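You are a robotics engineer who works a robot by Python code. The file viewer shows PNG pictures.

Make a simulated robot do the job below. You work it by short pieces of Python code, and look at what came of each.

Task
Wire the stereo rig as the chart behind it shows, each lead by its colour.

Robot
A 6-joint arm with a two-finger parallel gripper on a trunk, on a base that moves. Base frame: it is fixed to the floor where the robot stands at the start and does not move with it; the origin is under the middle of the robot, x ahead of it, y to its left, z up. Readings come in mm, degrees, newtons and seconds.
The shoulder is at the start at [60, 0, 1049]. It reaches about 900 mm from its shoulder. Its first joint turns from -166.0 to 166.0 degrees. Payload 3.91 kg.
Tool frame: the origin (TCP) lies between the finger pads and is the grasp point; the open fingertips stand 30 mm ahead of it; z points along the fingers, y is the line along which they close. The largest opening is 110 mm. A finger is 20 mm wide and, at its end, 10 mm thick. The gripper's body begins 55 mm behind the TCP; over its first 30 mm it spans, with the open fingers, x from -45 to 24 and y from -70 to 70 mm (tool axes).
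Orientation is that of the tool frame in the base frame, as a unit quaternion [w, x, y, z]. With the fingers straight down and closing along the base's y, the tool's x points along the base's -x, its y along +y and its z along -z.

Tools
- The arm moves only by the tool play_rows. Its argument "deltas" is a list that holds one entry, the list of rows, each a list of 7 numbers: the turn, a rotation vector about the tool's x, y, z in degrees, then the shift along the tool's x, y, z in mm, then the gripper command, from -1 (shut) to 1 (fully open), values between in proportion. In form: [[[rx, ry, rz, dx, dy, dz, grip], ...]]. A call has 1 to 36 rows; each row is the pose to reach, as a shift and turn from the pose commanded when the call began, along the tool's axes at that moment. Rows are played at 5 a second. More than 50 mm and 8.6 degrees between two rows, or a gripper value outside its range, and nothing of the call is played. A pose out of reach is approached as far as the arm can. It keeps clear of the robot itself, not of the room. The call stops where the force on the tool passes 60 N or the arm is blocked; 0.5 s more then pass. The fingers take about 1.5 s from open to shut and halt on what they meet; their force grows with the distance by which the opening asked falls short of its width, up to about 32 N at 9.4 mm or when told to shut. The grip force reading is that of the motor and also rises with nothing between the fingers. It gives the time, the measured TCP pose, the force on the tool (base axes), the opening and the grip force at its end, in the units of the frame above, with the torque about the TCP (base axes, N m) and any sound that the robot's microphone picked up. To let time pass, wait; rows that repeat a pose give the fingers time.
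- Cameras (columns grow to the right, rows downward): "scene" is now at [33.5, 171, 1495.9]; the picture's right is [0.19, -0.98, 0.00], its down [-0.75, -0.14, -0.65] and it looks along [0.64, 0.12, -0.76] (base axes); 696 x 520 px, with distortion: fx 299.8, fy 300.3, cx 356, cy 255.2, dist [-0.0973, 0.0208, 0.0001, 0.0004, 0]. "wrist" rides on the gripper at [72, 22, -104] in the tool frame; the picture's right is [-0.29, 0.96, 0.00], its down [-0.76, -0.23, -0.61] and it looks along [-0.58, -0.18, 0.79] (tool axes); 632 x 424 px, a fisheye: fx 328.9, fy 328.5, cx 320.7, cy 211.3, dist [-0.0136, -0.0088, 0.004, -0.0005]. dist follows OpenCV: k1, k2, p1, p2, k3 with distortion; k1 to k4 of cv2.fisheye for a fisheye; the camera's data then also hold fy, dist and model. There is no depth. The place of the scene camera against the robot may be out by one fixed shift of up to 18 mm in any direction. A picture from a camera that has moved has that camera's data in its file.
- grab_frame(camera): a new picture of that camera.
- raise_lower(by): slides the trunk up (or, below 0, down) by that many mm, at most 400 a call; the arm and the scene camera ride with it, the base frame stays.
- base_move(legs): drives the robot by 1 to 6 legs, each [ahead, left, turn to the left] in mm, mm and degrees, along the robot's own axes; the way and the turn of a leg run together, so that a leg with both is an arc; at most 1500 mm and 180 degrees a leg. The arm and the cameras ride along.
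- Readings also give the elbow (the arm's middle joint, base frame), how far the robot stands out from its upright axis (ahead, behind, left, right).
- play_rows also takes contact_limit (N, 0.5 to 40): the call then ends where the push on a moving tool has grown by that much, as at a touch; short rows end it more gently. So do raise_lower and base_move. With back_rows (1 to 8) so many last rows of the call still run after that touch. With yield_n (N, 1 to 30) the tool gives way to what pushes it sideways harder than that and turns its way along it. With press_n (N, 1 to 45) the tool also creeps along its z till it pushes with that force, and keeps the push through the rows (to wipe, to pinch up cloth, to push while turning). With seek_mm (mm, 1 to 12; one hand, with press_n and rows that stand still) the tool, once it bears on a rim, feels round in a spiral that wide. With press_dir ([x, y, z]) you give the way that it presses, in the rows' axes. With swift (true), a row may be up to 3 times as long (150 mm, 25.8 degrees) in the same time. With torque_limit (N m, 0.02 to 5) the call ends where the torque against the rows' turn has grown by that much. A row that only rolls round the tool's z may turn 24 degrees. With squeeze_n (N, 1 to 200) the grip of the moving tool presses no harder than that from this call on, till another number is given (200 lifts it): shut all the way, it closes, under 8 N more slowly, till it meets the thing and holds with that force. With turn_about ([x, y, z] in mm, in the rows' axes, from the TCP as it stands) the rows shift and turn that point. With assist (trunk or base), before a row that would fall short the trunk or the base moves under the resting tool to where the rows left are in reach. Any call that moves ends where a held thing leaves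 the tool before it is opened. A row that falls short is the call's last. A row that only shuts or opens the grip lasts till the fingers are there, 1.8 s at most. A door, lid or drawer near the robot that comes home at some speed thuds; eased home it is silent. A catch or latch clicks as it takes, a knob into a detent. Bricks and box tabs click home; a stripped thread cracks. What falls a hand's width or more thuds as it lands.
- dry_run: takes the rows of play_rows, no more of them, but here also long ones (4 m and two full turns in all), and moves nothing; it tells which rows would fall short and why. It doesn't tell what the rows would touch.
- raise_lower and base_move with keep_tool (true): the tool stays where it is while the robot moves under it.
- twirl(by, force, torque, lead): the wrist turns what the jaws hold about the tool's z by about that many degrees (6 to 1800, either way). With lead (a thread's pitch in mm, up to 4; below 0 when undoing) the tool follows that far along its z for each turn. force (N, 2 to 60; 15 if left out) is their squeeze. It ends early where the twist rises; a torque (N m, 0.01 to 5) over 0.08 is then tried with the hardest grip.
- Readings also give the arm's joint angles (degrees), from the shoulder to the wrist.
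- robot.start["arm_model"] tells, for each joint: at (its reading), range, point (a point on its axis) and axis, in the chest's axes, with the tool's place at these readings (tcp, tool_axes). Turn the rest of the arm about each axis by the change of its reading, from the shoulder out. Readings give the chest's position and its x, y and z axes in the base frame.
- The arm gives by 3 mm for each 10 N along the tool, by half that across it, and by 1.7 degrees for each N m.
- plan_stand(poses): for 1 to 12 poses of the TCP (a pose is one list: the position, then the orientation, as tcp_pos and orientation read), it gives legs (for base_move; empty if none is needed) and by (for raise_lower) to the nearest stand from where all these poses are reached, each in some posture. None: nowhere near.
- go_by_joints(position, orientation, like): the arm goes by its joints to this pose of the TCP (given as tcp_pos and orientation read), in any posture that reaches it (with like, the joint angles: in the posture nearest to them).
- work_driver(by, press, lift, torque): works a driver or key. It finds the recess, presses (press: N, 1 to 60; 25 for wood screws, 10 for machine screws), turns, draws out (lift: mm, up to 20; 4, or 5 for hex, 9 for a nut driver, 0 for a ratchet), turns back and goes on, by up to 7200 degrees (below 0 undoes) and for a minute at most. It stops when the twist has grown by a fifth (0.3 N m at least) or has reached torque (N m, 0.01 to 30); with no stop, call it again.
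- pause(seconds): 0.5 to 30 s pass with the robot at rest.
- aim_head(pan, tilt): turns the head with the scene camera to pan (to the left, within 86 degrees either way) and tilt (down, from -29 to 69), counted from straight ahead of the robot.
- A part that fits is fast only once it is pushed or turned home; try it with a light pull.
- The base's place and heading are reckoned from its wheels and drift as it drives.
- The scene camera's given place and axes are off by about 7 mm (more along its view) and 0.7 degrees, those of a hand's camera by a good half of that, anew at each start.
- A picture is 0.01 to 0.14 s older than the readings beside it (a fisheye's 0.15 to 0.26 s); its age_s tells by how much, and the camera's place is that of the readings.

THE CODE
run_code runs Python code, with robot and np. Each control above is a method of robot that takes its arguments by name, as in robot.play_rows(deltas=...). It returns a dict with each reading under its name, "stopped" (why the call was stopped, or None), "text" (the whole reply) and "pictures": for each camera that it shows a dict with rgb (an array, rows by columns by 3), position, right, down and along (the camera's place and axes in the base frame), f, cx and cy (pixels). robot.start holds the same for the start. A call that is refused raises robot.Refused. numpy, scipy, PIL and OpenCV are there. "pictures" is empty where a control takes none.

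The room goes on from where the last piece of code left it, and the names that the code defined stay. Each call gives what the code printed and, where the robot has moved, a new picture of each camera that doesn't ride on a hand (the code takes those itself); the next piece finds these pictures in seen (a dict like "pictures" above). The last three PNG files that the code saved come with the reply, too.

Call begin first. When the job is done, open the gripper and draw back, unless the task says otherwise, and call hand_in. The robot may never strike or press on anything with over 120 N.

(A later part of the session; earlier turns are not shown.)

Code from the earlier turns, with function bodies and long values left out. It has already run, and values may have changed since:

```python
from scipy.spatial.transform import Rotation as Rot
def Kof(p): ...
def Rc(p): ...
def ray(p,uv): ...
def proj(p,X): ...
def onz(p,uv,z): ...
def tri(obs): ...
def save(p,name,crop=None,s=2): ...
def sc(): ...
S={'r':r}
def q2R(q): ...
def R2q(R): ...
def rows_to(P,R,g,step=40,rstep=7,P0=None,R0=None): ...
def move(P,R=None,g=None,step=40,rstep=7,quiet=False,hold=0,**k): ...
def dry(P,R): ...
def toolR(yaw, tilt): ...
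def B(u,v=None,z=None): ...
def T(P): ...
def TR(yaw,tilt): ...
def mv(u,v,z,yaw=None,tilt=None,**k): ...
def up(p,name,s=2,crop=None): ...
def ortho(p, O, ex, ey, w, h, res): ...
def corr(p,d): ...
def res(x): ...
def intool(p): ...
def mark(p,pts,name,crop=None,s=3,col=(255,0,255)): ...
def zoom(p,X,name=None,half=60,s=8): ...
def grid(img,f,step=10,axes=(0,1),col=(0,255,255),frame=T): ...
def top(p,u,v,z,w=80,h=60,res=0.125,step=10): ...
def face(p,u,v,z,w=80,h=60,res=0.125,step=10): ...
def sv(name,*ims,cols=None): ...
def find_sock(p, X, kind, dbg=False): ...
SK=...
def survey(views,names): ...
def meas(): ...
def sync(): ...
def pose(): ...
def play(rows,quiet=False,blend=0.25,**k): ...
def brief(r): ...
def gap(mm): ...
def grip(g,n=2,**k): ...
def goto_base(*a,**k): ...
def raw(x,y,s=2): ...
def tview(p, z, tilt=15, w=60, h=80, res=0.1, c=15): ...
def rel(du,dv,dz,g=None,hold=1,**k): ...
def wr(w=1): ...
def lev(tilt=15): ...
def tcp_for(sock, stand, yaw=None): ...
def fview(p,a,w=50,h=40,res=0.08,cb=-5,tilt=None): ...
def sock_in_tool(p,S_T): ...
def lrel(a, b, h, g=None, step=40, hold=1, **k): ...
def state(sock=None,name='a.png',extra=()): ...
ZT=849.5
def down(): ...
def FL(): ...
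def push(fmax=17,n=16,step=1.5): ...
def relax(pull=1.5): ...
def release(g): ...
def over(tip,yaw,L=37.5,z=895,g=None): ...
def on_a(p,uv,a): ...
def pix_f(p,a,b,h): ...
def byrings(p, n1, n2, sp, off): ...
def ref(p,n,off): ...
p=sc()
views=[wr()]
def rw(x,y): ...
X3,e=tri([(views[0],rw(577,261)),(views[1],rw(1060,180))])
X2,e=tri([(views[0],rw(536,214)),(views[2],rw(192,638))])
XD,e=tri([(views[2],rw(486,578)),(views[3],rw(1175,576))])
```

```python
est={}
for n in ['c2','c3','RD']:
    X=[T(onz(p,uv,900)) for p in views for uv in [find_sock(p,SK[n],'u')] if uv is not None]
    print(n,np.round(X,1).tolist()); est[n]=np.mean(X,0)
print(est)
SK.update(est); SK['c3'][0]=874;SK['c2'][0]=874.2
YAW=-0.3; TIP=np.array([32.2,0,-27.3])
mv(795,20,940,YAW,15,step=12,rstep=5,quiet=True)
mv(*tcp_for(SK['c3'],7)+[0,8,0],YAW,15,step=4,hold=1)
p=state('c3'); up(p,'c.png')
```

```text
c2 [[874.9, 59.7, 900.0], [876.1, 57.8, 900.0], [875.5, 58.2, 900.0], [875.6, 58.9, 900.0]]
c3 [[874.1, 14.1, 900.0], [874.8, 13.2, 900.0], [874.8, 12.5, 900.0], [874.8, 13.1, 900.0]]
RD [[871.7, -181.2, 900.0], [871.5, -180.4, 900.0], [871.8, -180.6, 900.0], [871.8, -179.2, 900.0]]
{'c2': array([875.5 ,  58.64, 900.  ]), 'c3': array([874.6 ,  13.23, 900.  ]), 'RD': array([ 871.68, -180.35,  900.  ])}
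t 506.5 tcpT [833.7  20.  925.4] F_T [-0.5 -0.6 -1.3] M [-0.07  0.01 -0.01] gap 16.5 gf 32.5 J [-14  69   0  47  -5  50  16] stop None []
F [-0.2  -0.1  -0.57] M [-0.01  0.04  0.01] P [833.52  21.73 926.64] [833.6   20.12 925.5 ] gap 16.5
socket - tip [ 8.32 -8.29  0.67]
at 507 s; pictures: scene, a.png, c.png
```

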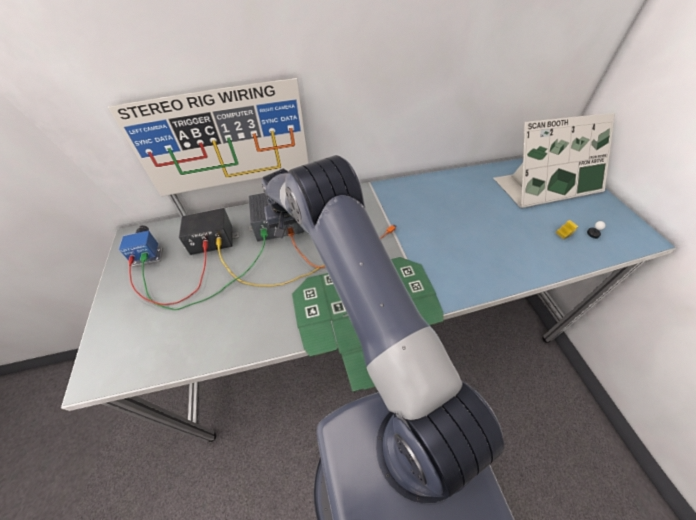

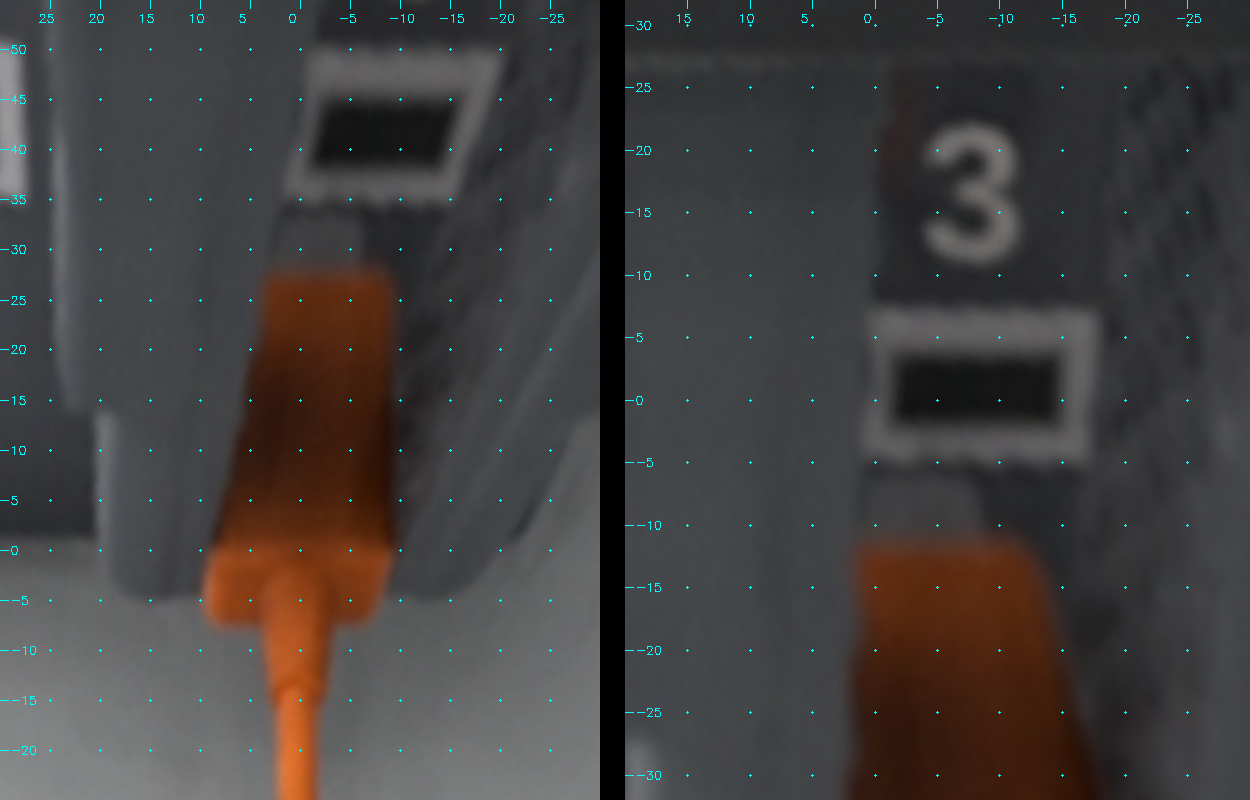

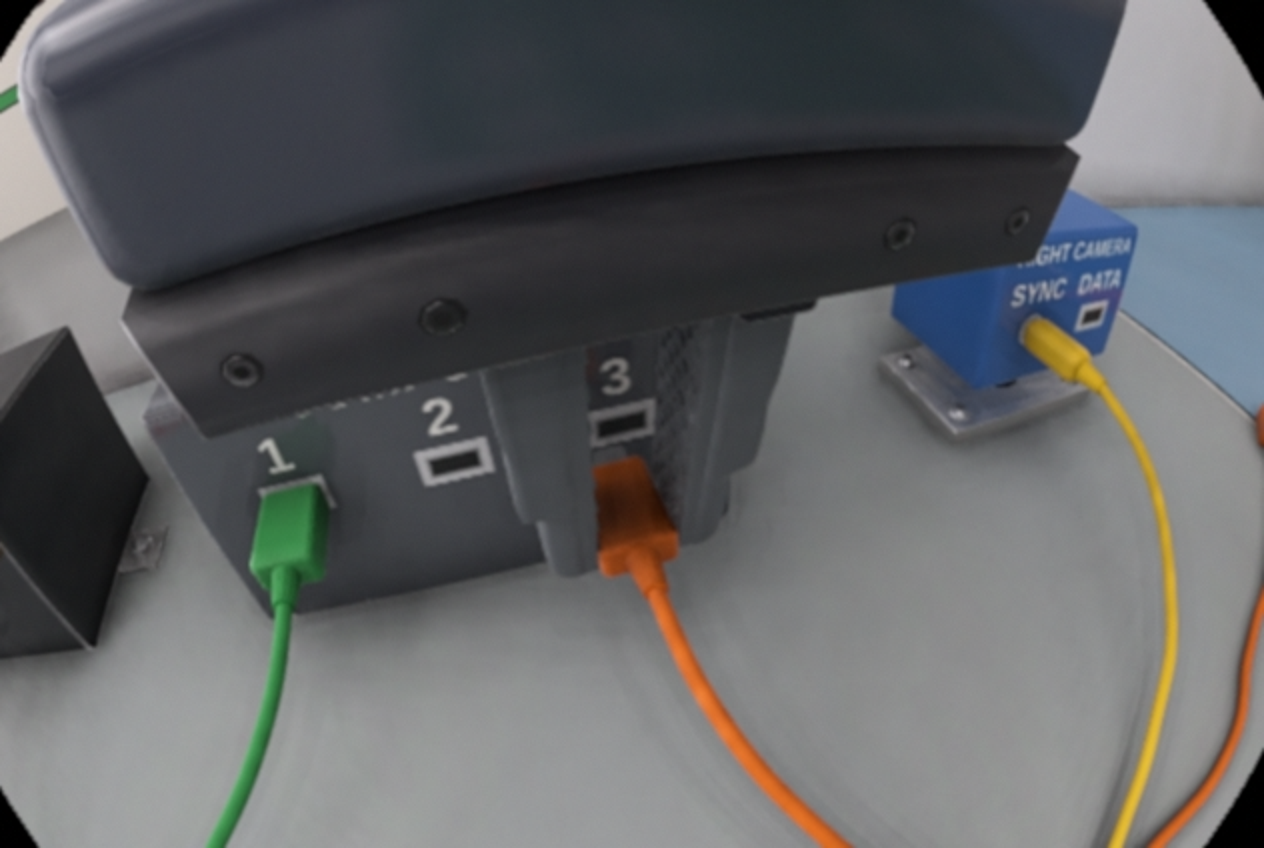

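```python
P,R=pose(); YAW=-0.8
move(P+B(5,-7.9,0.4),Rot.from_euler('z',-0.5,degrees=True).as_matrix()@R,step=0.7,hold=1,blend=0)
p=state('c3'); t=ref(p,'c2',-46)
```

```text
t 510.3 tcpT [838.6  11.7 928.2] F_T [-0.3 -0.4  0.4] M [0.   0.01 0.01] gap 16.5 gf 32.0 J [-14  70   0  45  -4  50  16] stop None []
F [-0.03 -0.11 -0.11] M [-0.03 -0.03 -0.03] P [839.4   13.56 928.03] [838.47  11.75 928.4 ] gap 16.5
socket - tip [ 2.51  0.18 -0.6 ]
ref c2 [ 2.13 -0.57  0.38]
at 511 s; pictures: scene, a.png
```

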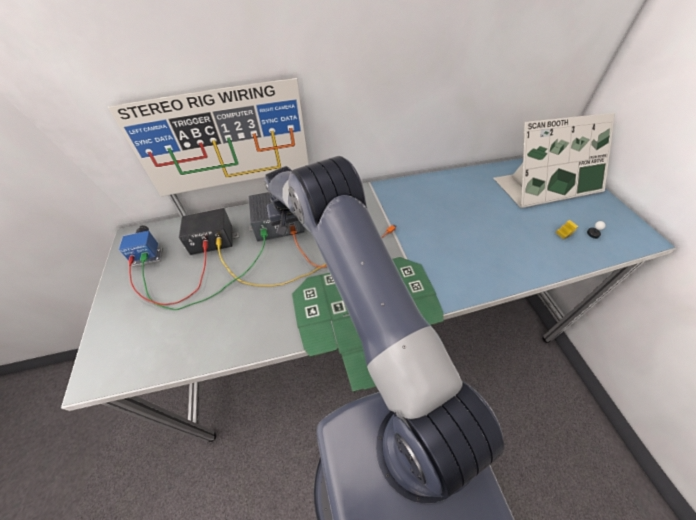

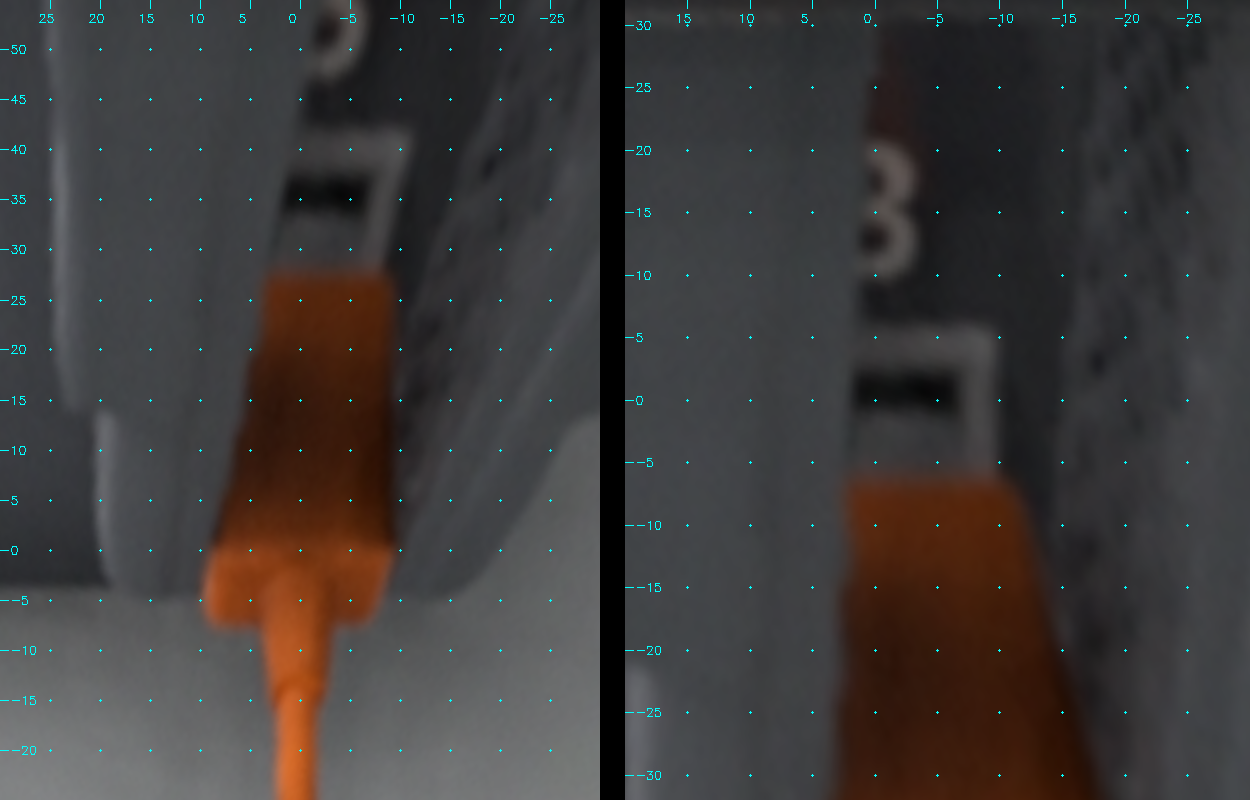

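```python
r=lrel(10,0,-0.4,step=0.8,hold=0,contact_limit=4)
p=state('c3')
```

```text
t 512.5 tcpT [842.7  12.6 927.1] F_T [ 0.4 -0.5 -3.5] M [-0.02  0.11  0.01] gap 16.5 gf 32.5 J [-13  71   0  44  -4  51  16] stop stopped in row 6: the force on the tool changed by as much as was asked; the commanded pose now lies on the row's line, as far along as the tool got ["stopped in row 6: the force on the tool changed by as much as was asked; the commanded pose now lies on the row's line, as far along as the tool got"]
F [ 0.3   0.02 -2.93] M [-0.    0.07  0.04] P [843.11  14.09 926.49] [842.69  12.57 927.1 ] gap 16.5
socket - tip [-1.17 -0.45  0.97]
at 513 s; pictures: scene, a.png
```

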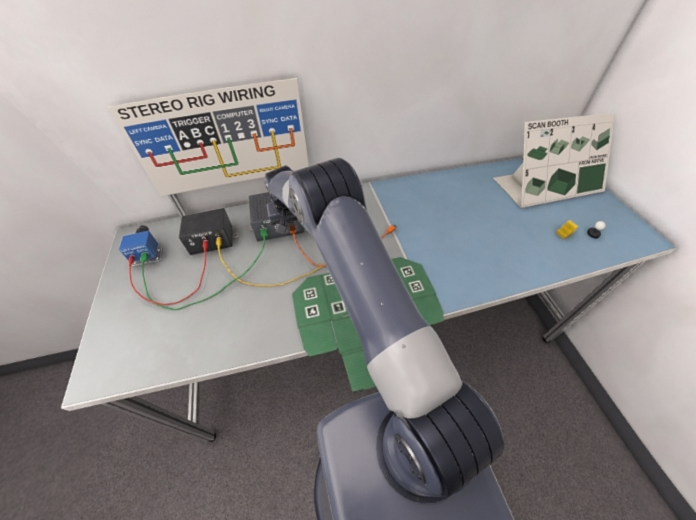

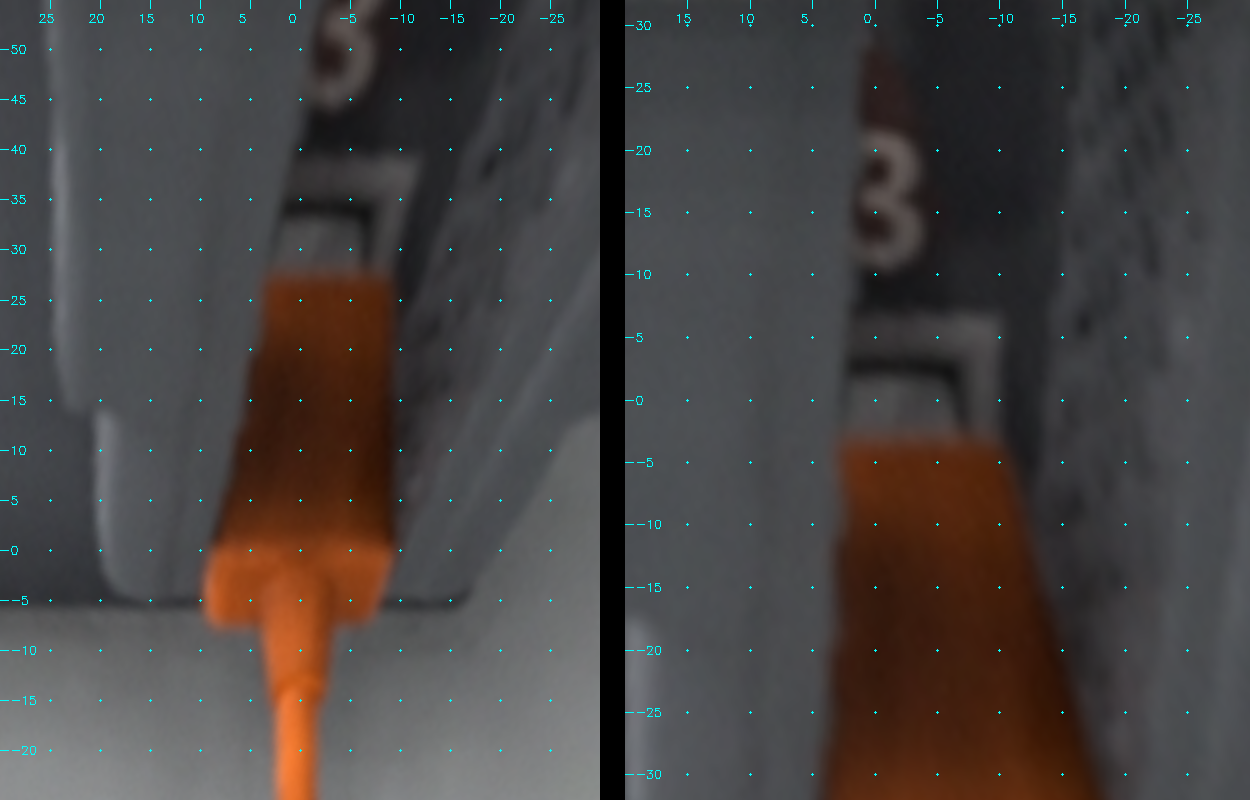

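```python
lrel(0,-0.3,-0.5,step=0.5,quiet=True)
ok=push(fmax=14)
p=state('c3'); print(ok)
```

```text
[843.2  10.7 926.5] [-0.3 -0.6 -0.8] [ 0.03 -0.01  0.  ] 16.5 []
[842.5  12.  927.4] [-2.3 -0.2  1.5] [-0.02  0.01  0.01] 16.5 []
[845.   12.9 928.1] [-5. -1.  1.] [ 0.    0.08 -0.03] 16.5 []
[845.9  10.9 927.7] [-7.1 -0.9  1.4] [-0.02  0.13  0.02] 16.5 []
[846.6  12.9 927.3] [-8.  -0.7  1.9] [-0.01  0.17 -0.04] 16.5 []
[847.8  10.1 927.4] [-10.7  -0.1   2.1] [ 0.01  0.25 -0.01] 16.5 []
[850.4  11.6 926.8] [-9.9 -1.2  1.7] [-0.03  0.18 -0.05] 16.5 []
[852.5  11.1 927.1] [-9.2  0.2  1.4] [ 0.02  0.18 -0.01] 16.5 ['heard: snap']
[852.7  11.1 927.1] [-10.1  -0.    1.3] [-0.03  0.21 -0.05] 16.5 []
[852.8  11.1 927.3] [-11.3   0.3   0.5] [ 0.01  0.24 -0.02] 16.5 []
[853.   11.1 927.4] [-16.2   1.3   0.7] [ 0.03  0.34 -0.07] 16.5 []
F [-16.28   1.55   0.64] M [0.08 0.39 0.01] P [853.54  13.33 927.95] [852.99  11.07 927.4 ] gap 16.5
socket - tip [-11.14   0.21  -0.21]
True
at 524 s; pictures: scene, a.png
```

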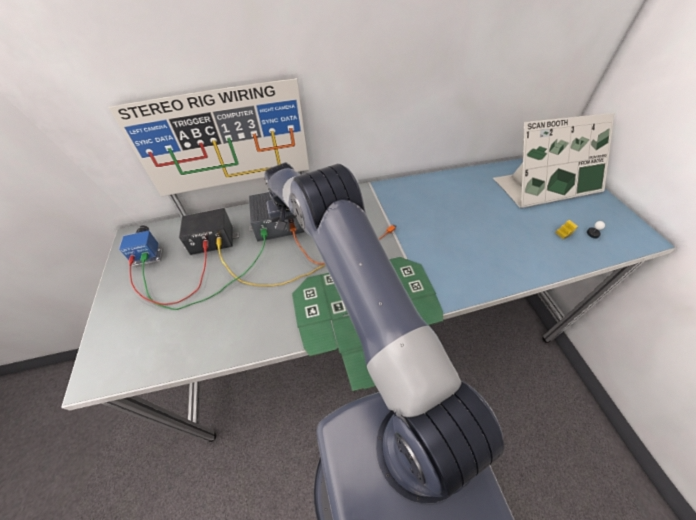

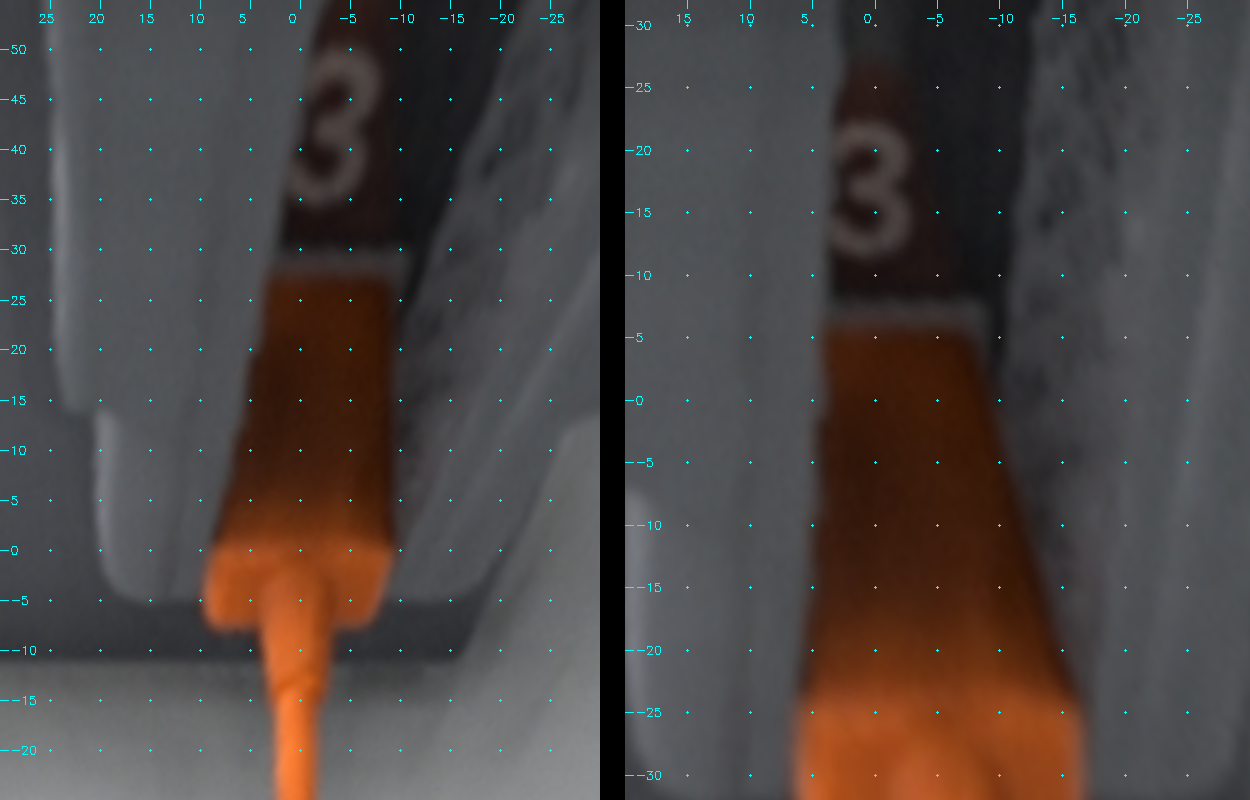

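```python
p=release(28); up(p,'a.png')
mv(790,-100,1010,-20,15,quiet=True,g=gap(32))
mv(815,-280,980,-60,15,quiet=True)
mv(820,-285,935,-60,15,step=10,hold=1)
p=wr(); up(p,'b.png'); sv('c.png',top(p,835,-310,ZT+9,120,90,0.15))
```

```text
[852.9  11.1 927.3] [-12.    0.6   0.4] []
[852.7  11.1 927.1] [-7.4 -0.6 -0.4] []
[852.6  11.1 927. ] [-3.6 -1.4 -0.7] []
[852.5  11.1 926.9] [ 1.2 -0.7 -1.9] []
[852.5  11.1 926.9] [ 1.2 -0.6 -2.8] []
[852.5  11.1 926.9] [ 0.7 -0.7 -1.1] []
[852.4  11.1 926.8] [ 3.5 -0.9 -2.5] []
t 530.2 tcpT [850.9  11.7 927.3] F_T [ 0.6 -0.3 -0.2] M [-0.    0.02  0.  ] gap 27.6 gf 0.1 J [-13  72   0  41  -4  53  15] stop None []
t 531.6 tcpT [843.2   9.9 972. ] F_T [0.3 1.1 0.1] M [ 0.    0.   -0.01] gap 27.6 gf 0.2 J [-13  67   0  44  -4  55  15] stop None []
t 537.1 tcpT [ 819.7 -282.9  937.4] F_T [0.4 0.1 1.2] M [ 0.02  0.   -0.03] gap 32.1 gf 0.0 J [ 10  70   0  44 -14  57  56] stop None []
at 538 s; pictures: scene, a.png, b.png, c.png
```

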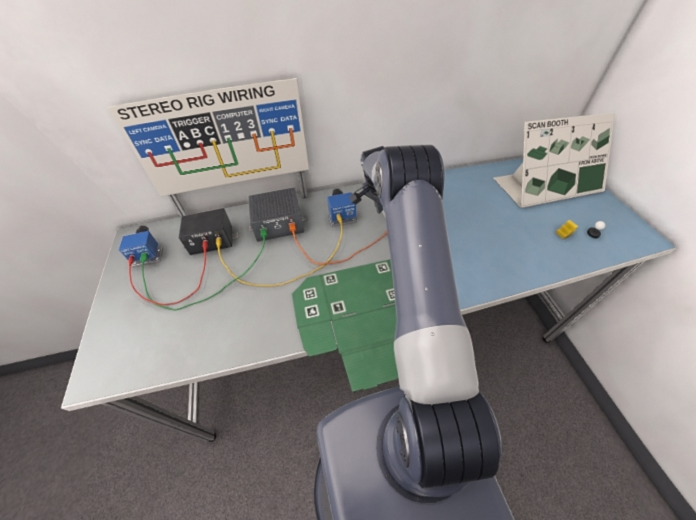

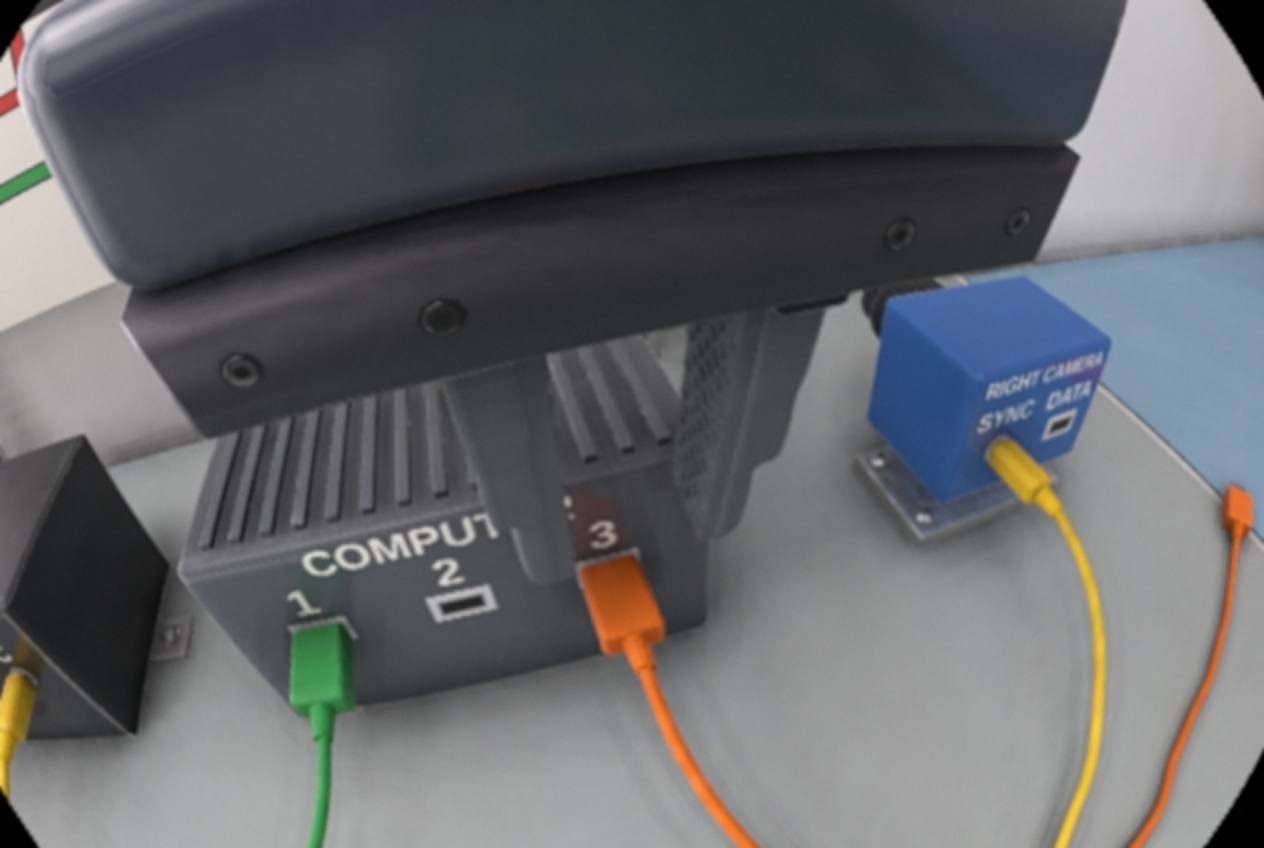

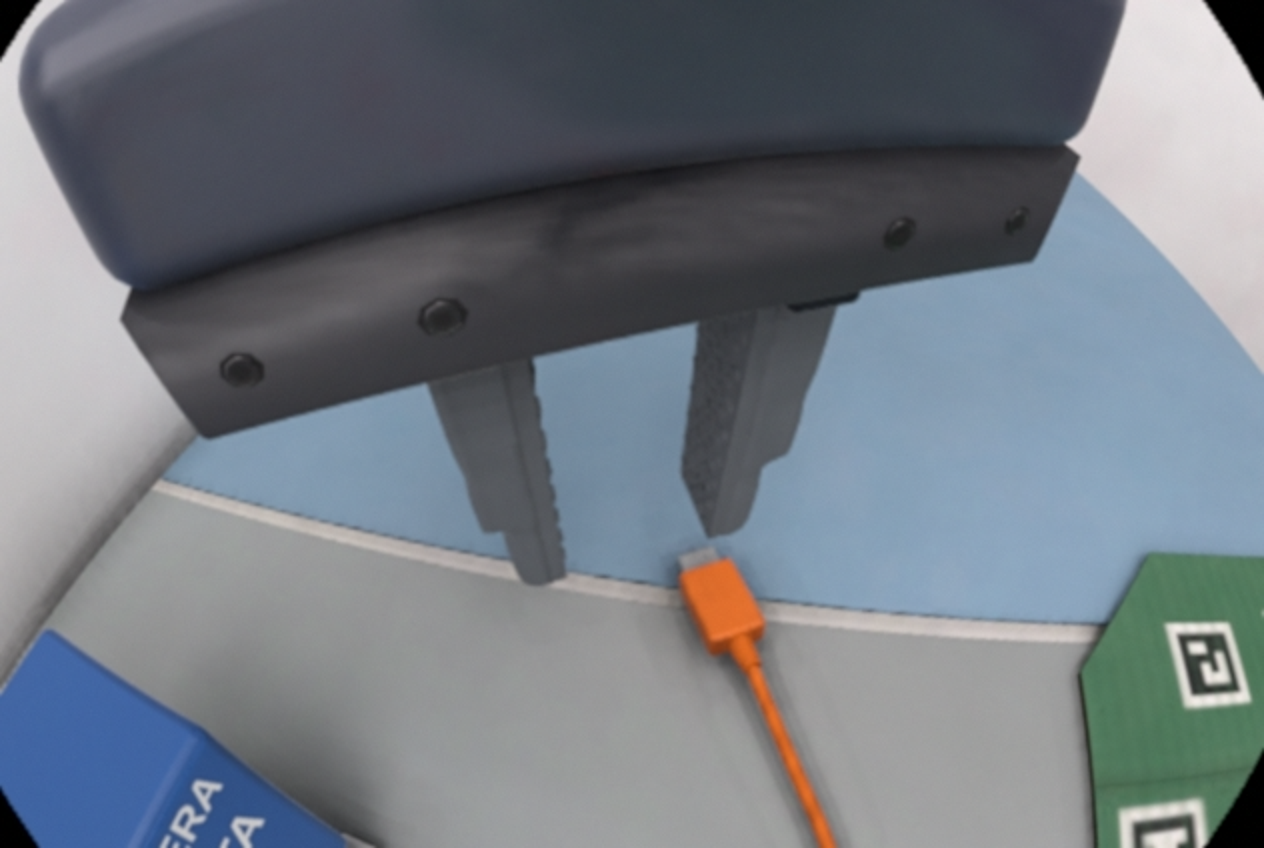

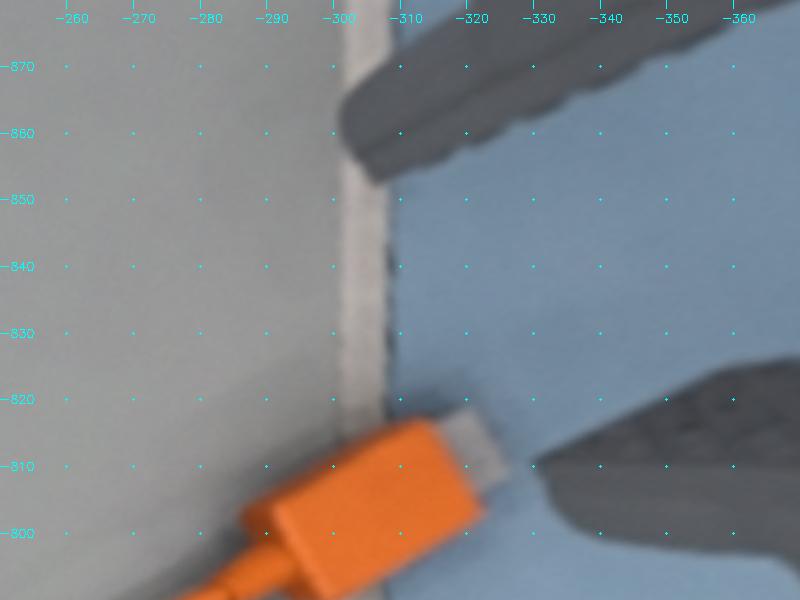

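```python
over((810.3,-318.7),-61,L=23,g=gap(32),z=897)
p=down(); sv('a.png',tview(p,-27),tview(p,-22.5))
```

```text
t 542.0 tcpT [ 798.7 -299.3  881.7] F_T [ 0.4 -0.1 -0.2] M [-0.01  0.02 -0.03] gap 32.1 gf 0.0 J [ 11  72   0  49 -15  49  58] stop stopped in row 11: the force on the tool changed by as much as was asked; the commanded pose now lies on the row's line, as far along as the tool got ["stopped in row 11: the force on the tool changed by as much as was asked; the commanded pose now lies on the row's line, as far along as the tool got"]
touch [ 799.01 -296.36  881.75] [ 798.67 -299.36  881.9 ] [-0.32 -0.15 -0.12]
at 542 s; pictures: scene, a.png
```

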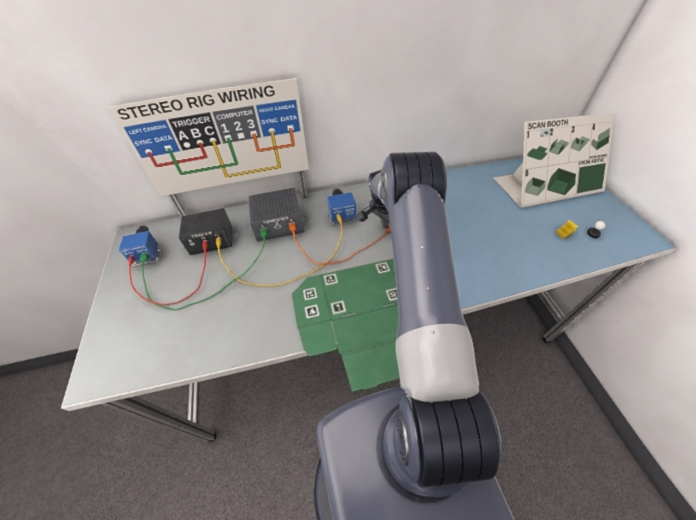

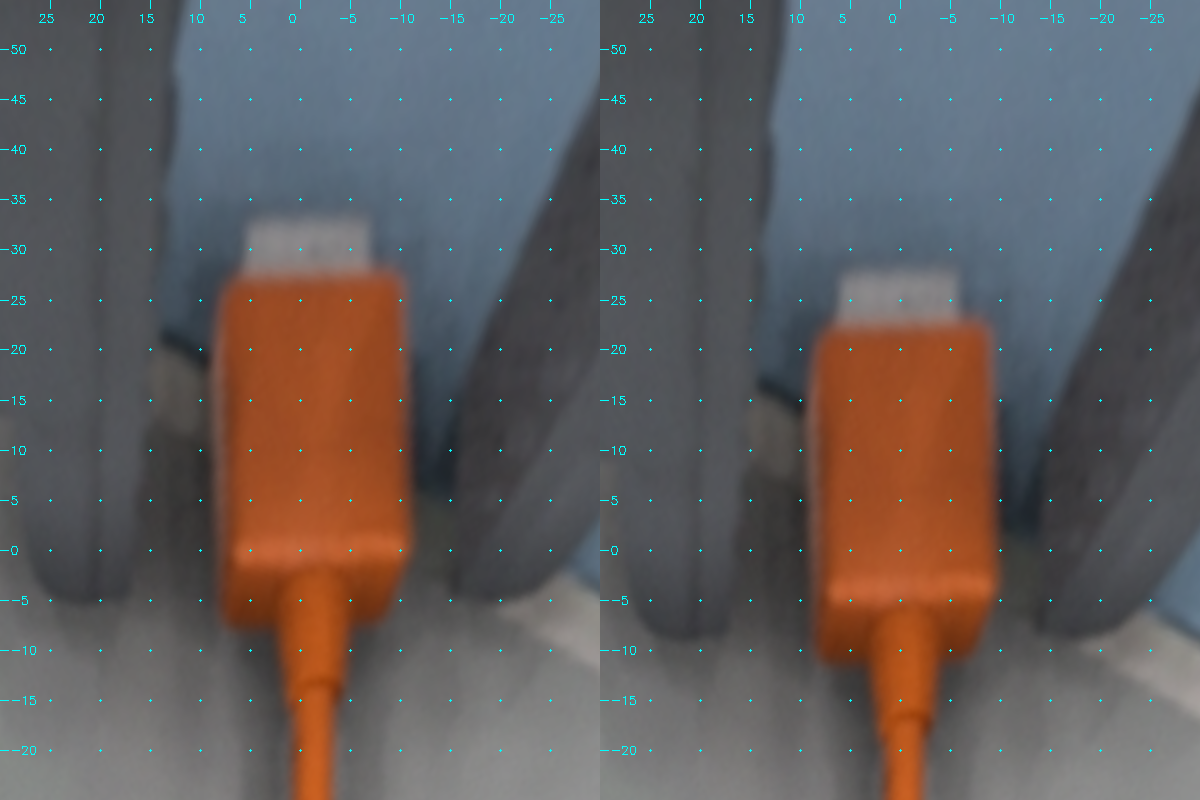

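```python
lrel(0,-0.9,0.4,step=0.7,quiet=True)
grip(-1,3)
b=tview(wr(),-27.3)
lrel(0,0,50,step=10)
c=tview(wr(),-27.3)
sv('b.png',b,c)
SK['RD']=np.array([873,-180.6,900])
mv(800,-190,935,YAW,15,step=10,rstep=5,quiet=True)
mv(*tcp_for(SK['RD'],8)+[0,6,0],YAW,15,step=4,hold=1)
p=state('RD'); up(p,'c.png')
```

```text
t 544.3 tcpT [ 798.7 -299.   882. ] F_T [ 0.1 -0.1 -0.2] M [-0.03 -0.01  0.01] gap 17.0 gf 32.7 J [ 11  72   0  49 -15  49  58] stop None []
t 546.2 tcpT [ 799.6 -298.   932.1] F_T [-0.3  0.9 -0.4] M [-0.04 -0.01  0.  ] gap 17.0 gf 31.7 J [ 11  67   0  50 -14  53  57] stop None []
t 552.0 tcpT [ 832.4 -173.3  928.6] F_T [ 0.4 -0.2 -0.6] M [ 0.01 -0.02  0.02] gap 17.0 gf 32.2 J [ 4 67  0 52  1 46 -5] stop None []
F [0.19 0.31 0.05] M [ 0.    0.   -0.01] P [ 833.32 -171.55  926.44] [ 832.34 -173.38  928.7 ] gap 17.0
socket - tip [ 7.49 -8.52  0.7 ]
at 553 s; pictures: scene, b.png, a.png, c.png
```

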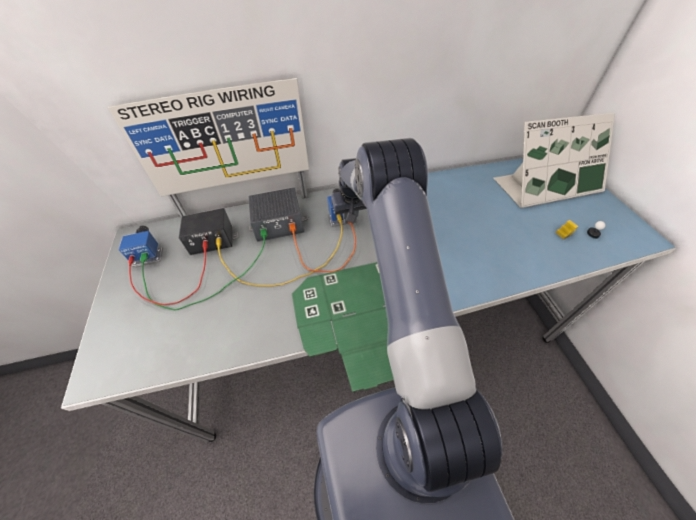

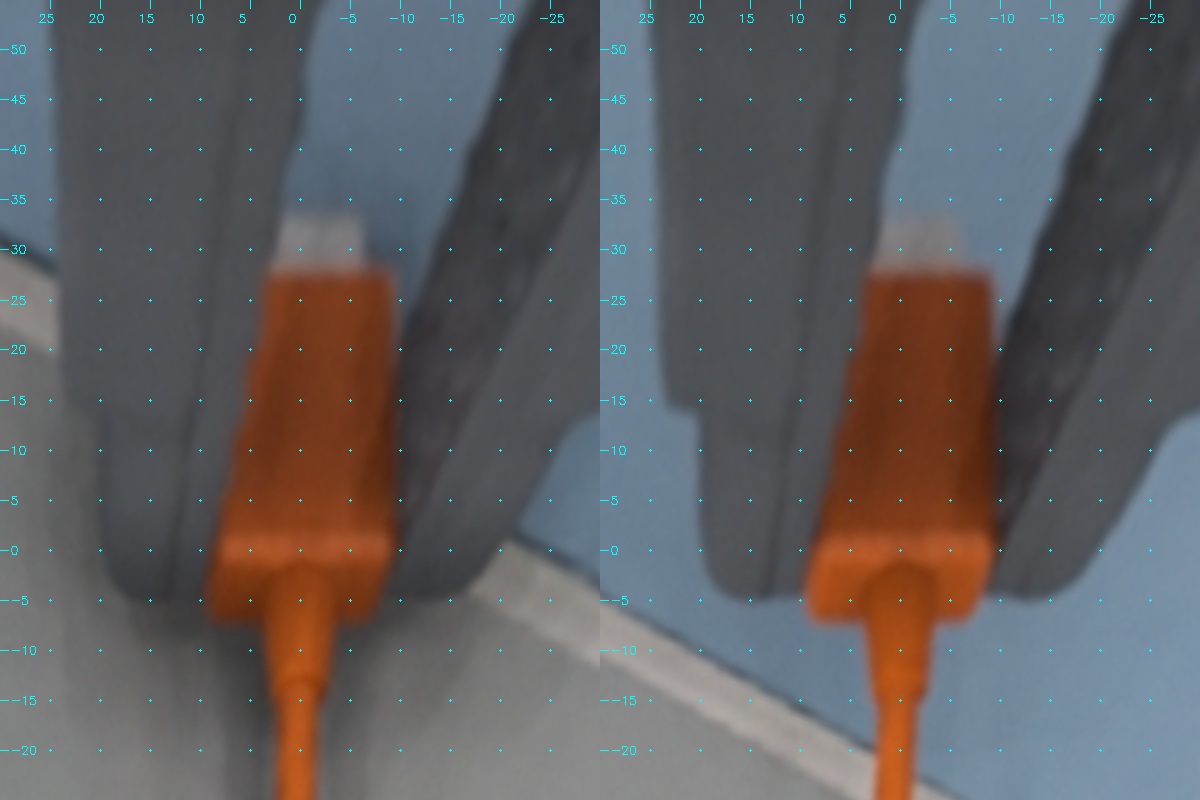

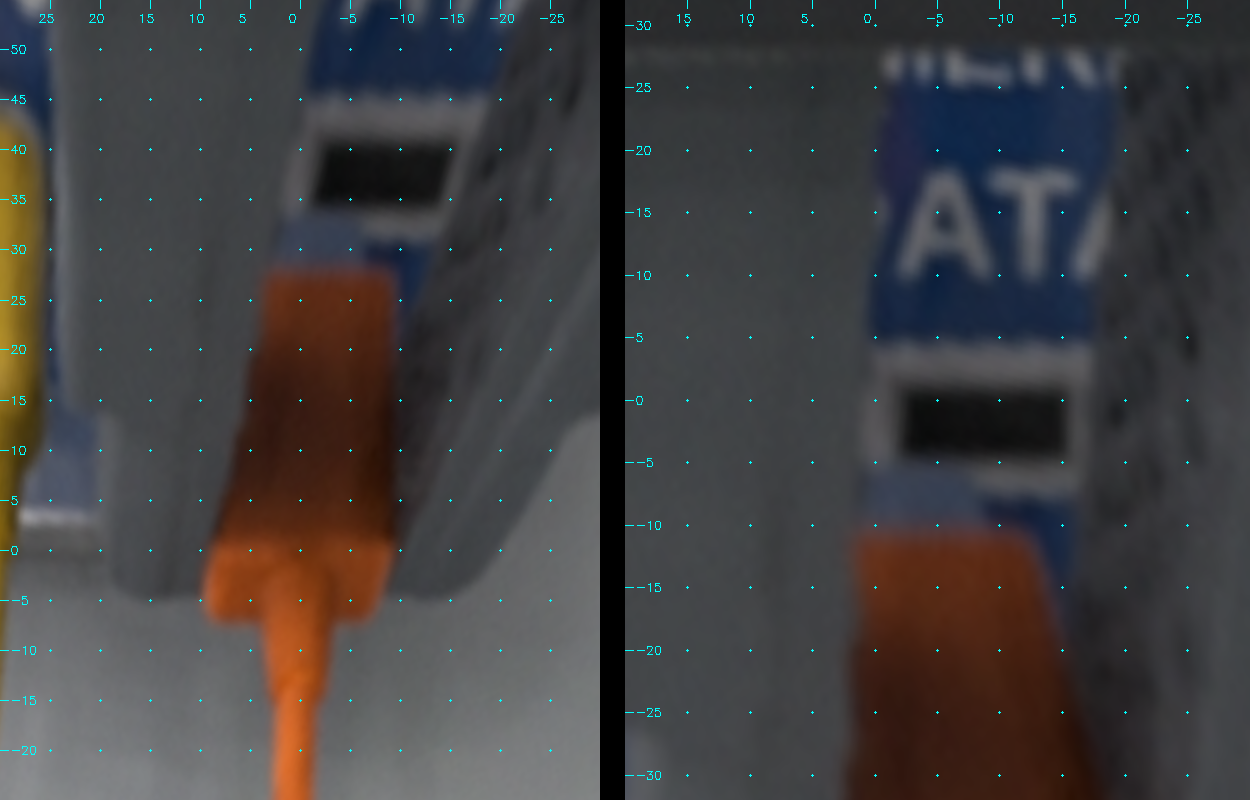

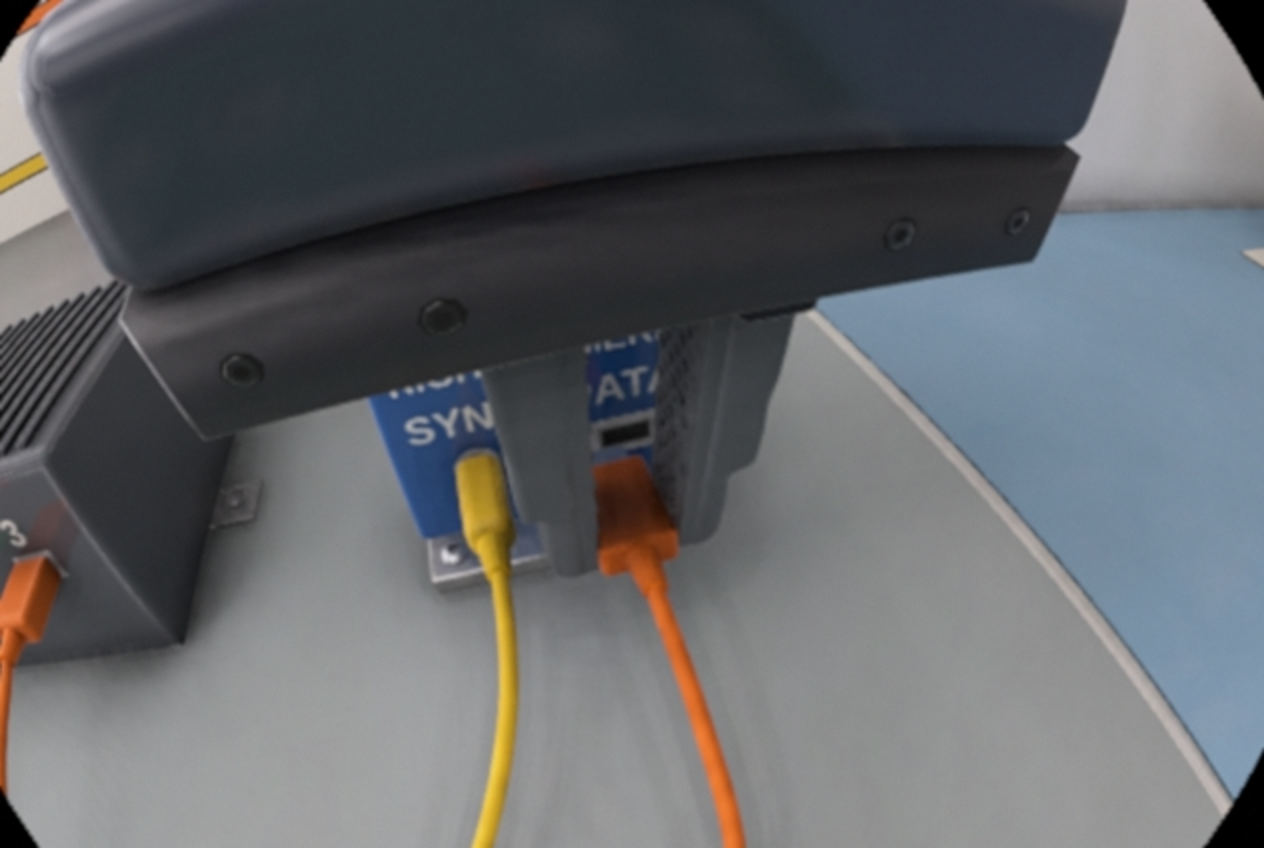

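```python
SK['RD'][0]=872
lrel(3.5,-8.3,-0.6,step=0.7)
p=state('RD')
```

```text
t 555.4 tcpT [ 835.4 -180.5  926.7] F_T [-0.2 -0.7 -0.3] M [0.   0.01 0.02] gap 17.0 gf 32.0 J [ 4 68  0 51  1 46 -6] stop None []
F [ 0.34  0.29 -0.38] M [0.04 0.01 0.02] P [ 836.44 -179.56  927.09] [ 835.28 -180.43  926.6 ] gap 17.0
socket - tip [ 3.26 -0.47  0.06]
at 556 s; pictures: scene, a.png
```

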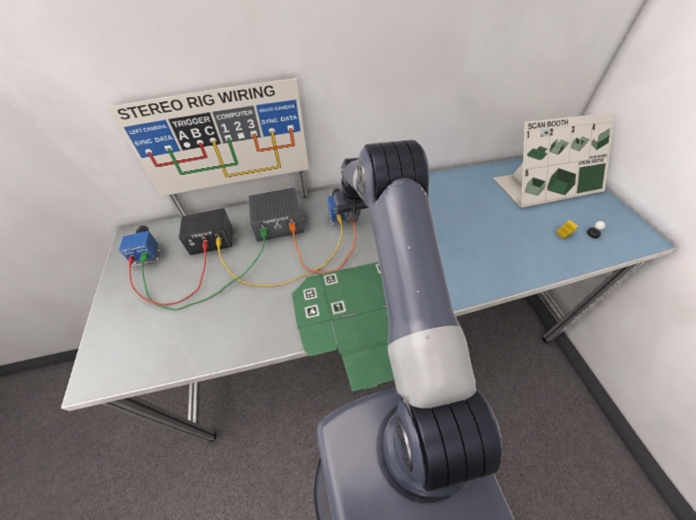

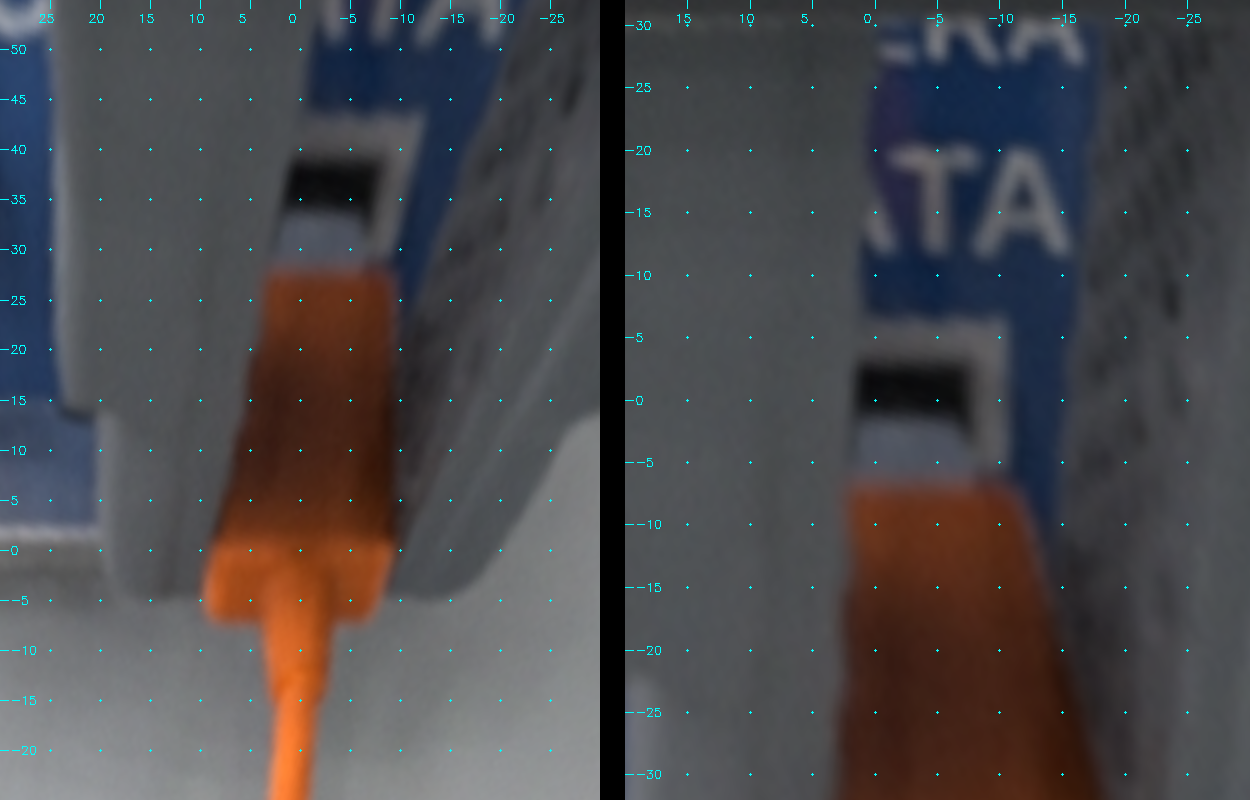

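```python
lrel(0,-0.8,0,step=0.5,quiet=True)
r=lrel(10,0,0,step=0.8,hold=0,contact_limit=4)
p=state('RD')
```

```text
t 558.3 tcpT [ 839.2 -183.6  926.6] F_T [-0.8 -0.6  2.4] M [-0.02 -0.05  0.01] gap 17.0 gf 31.4 J [ 5 68  0 50  1 47 -6] stop stopped in row 6: the force on the tool changed by as much as was asked; the commanded pose now lies on the row's line, as far along as the tool got ["stopped in row 6: the force on the tool changed by as much as was asked; the commanded pose now lies on the row's line, as far along as the tool got"]
F [-1.52 -0.05  2.43] M [-0.01 -0.03 -0.02] P [ 839.67 -182.5   926.24] [ 839.24 -183.56  926.6 ] gap 17.0
socket - tip [-0.09  2.38  0.83]
at 559 s; pictures: scene, a.png
```

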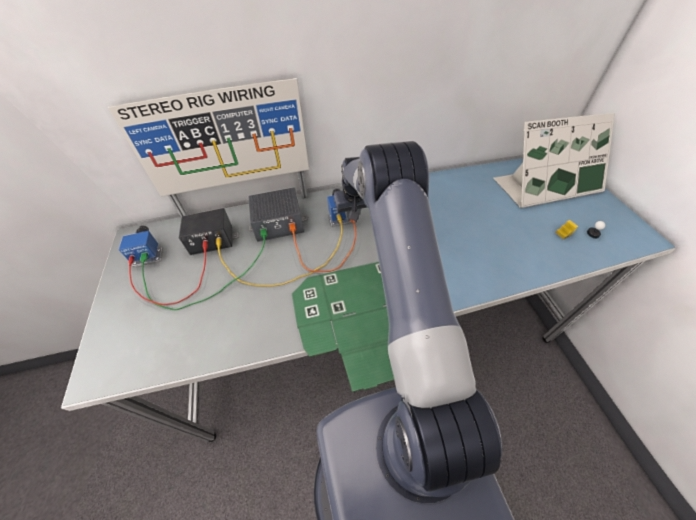

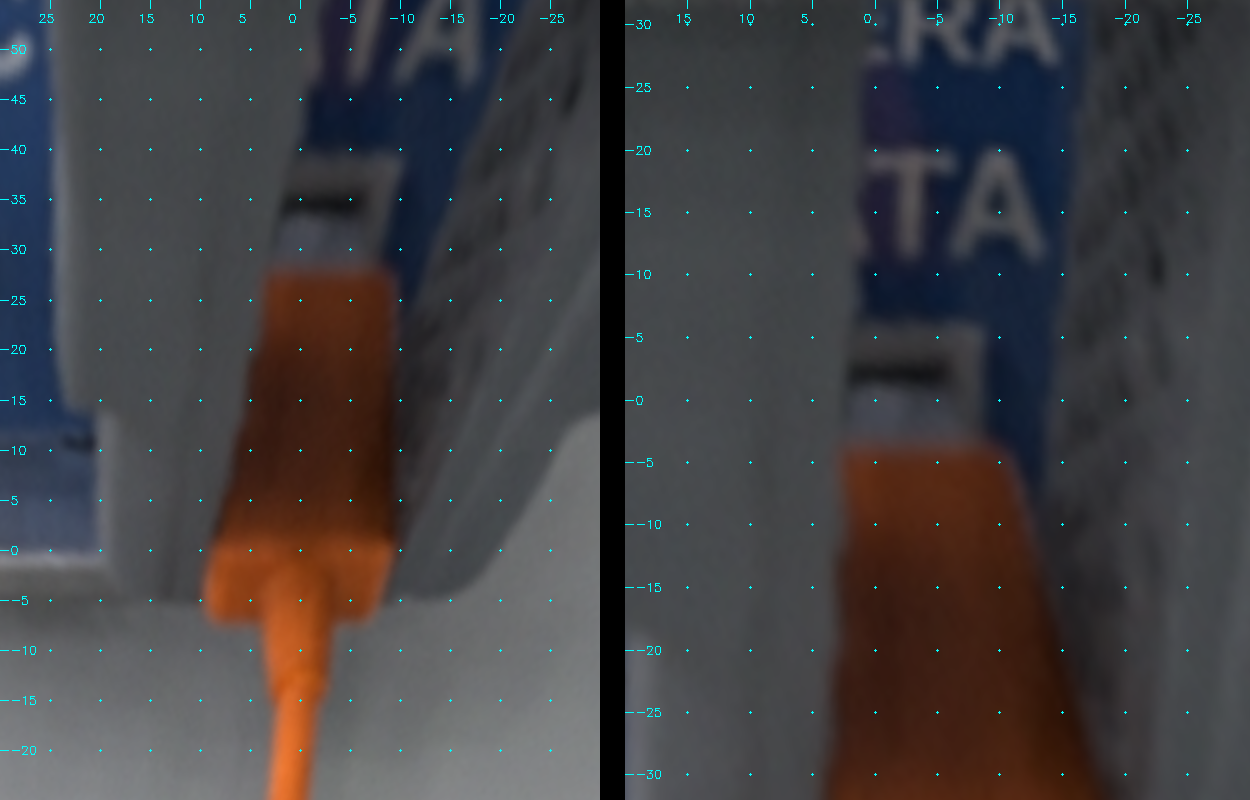

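```python
lrel(-0.3,0.7,0.5,step=0.4,hold=2)
push(fmax=7,n=5,step=1)
p=state('RD')
```

```text
t 559.9 tcpT [ 837.9 -182.8  925.4] F_T [-0.3 -0.1  0.4] M [0.01 0.02 0.01] gap 17.0 gf 32.0 J [ 4 68  0 50  1 47 -6] stop None []
[ 839.4 -182.9  927. ] [-0.6 -0.1  0.3] [-0.03  0.01 -0.01] 17.0 []
[ 840.  -182.3  927.3] [-1.2  1.2 -0.3] [0.04 0.02 0.04] 17.0 []
[ 841.9 -183.2  925.5] [-3.   1.   0.2] [0.02 0.07 0.05] 17.0 []
[ 842.5 -183.1  925.6] [-5.1  0.4  0.5] [ 0.05  0.12 -0.01] 17.0 []
[ 840.8 -182.4  926.6] [-5.4  0.3  0.2] [ 0.01  0.14 -0.01] 17.0 []
F [-5.66  0.06  0.24] M [0.03 0.14 0.01] P [ 842.59 -181.99  926.52] [ 840.77 -182.38  926.6 ] gap 17.0
socket - tip [-2.78  1.79  0.81]
at 565 s; pictures: scene, a.png
```

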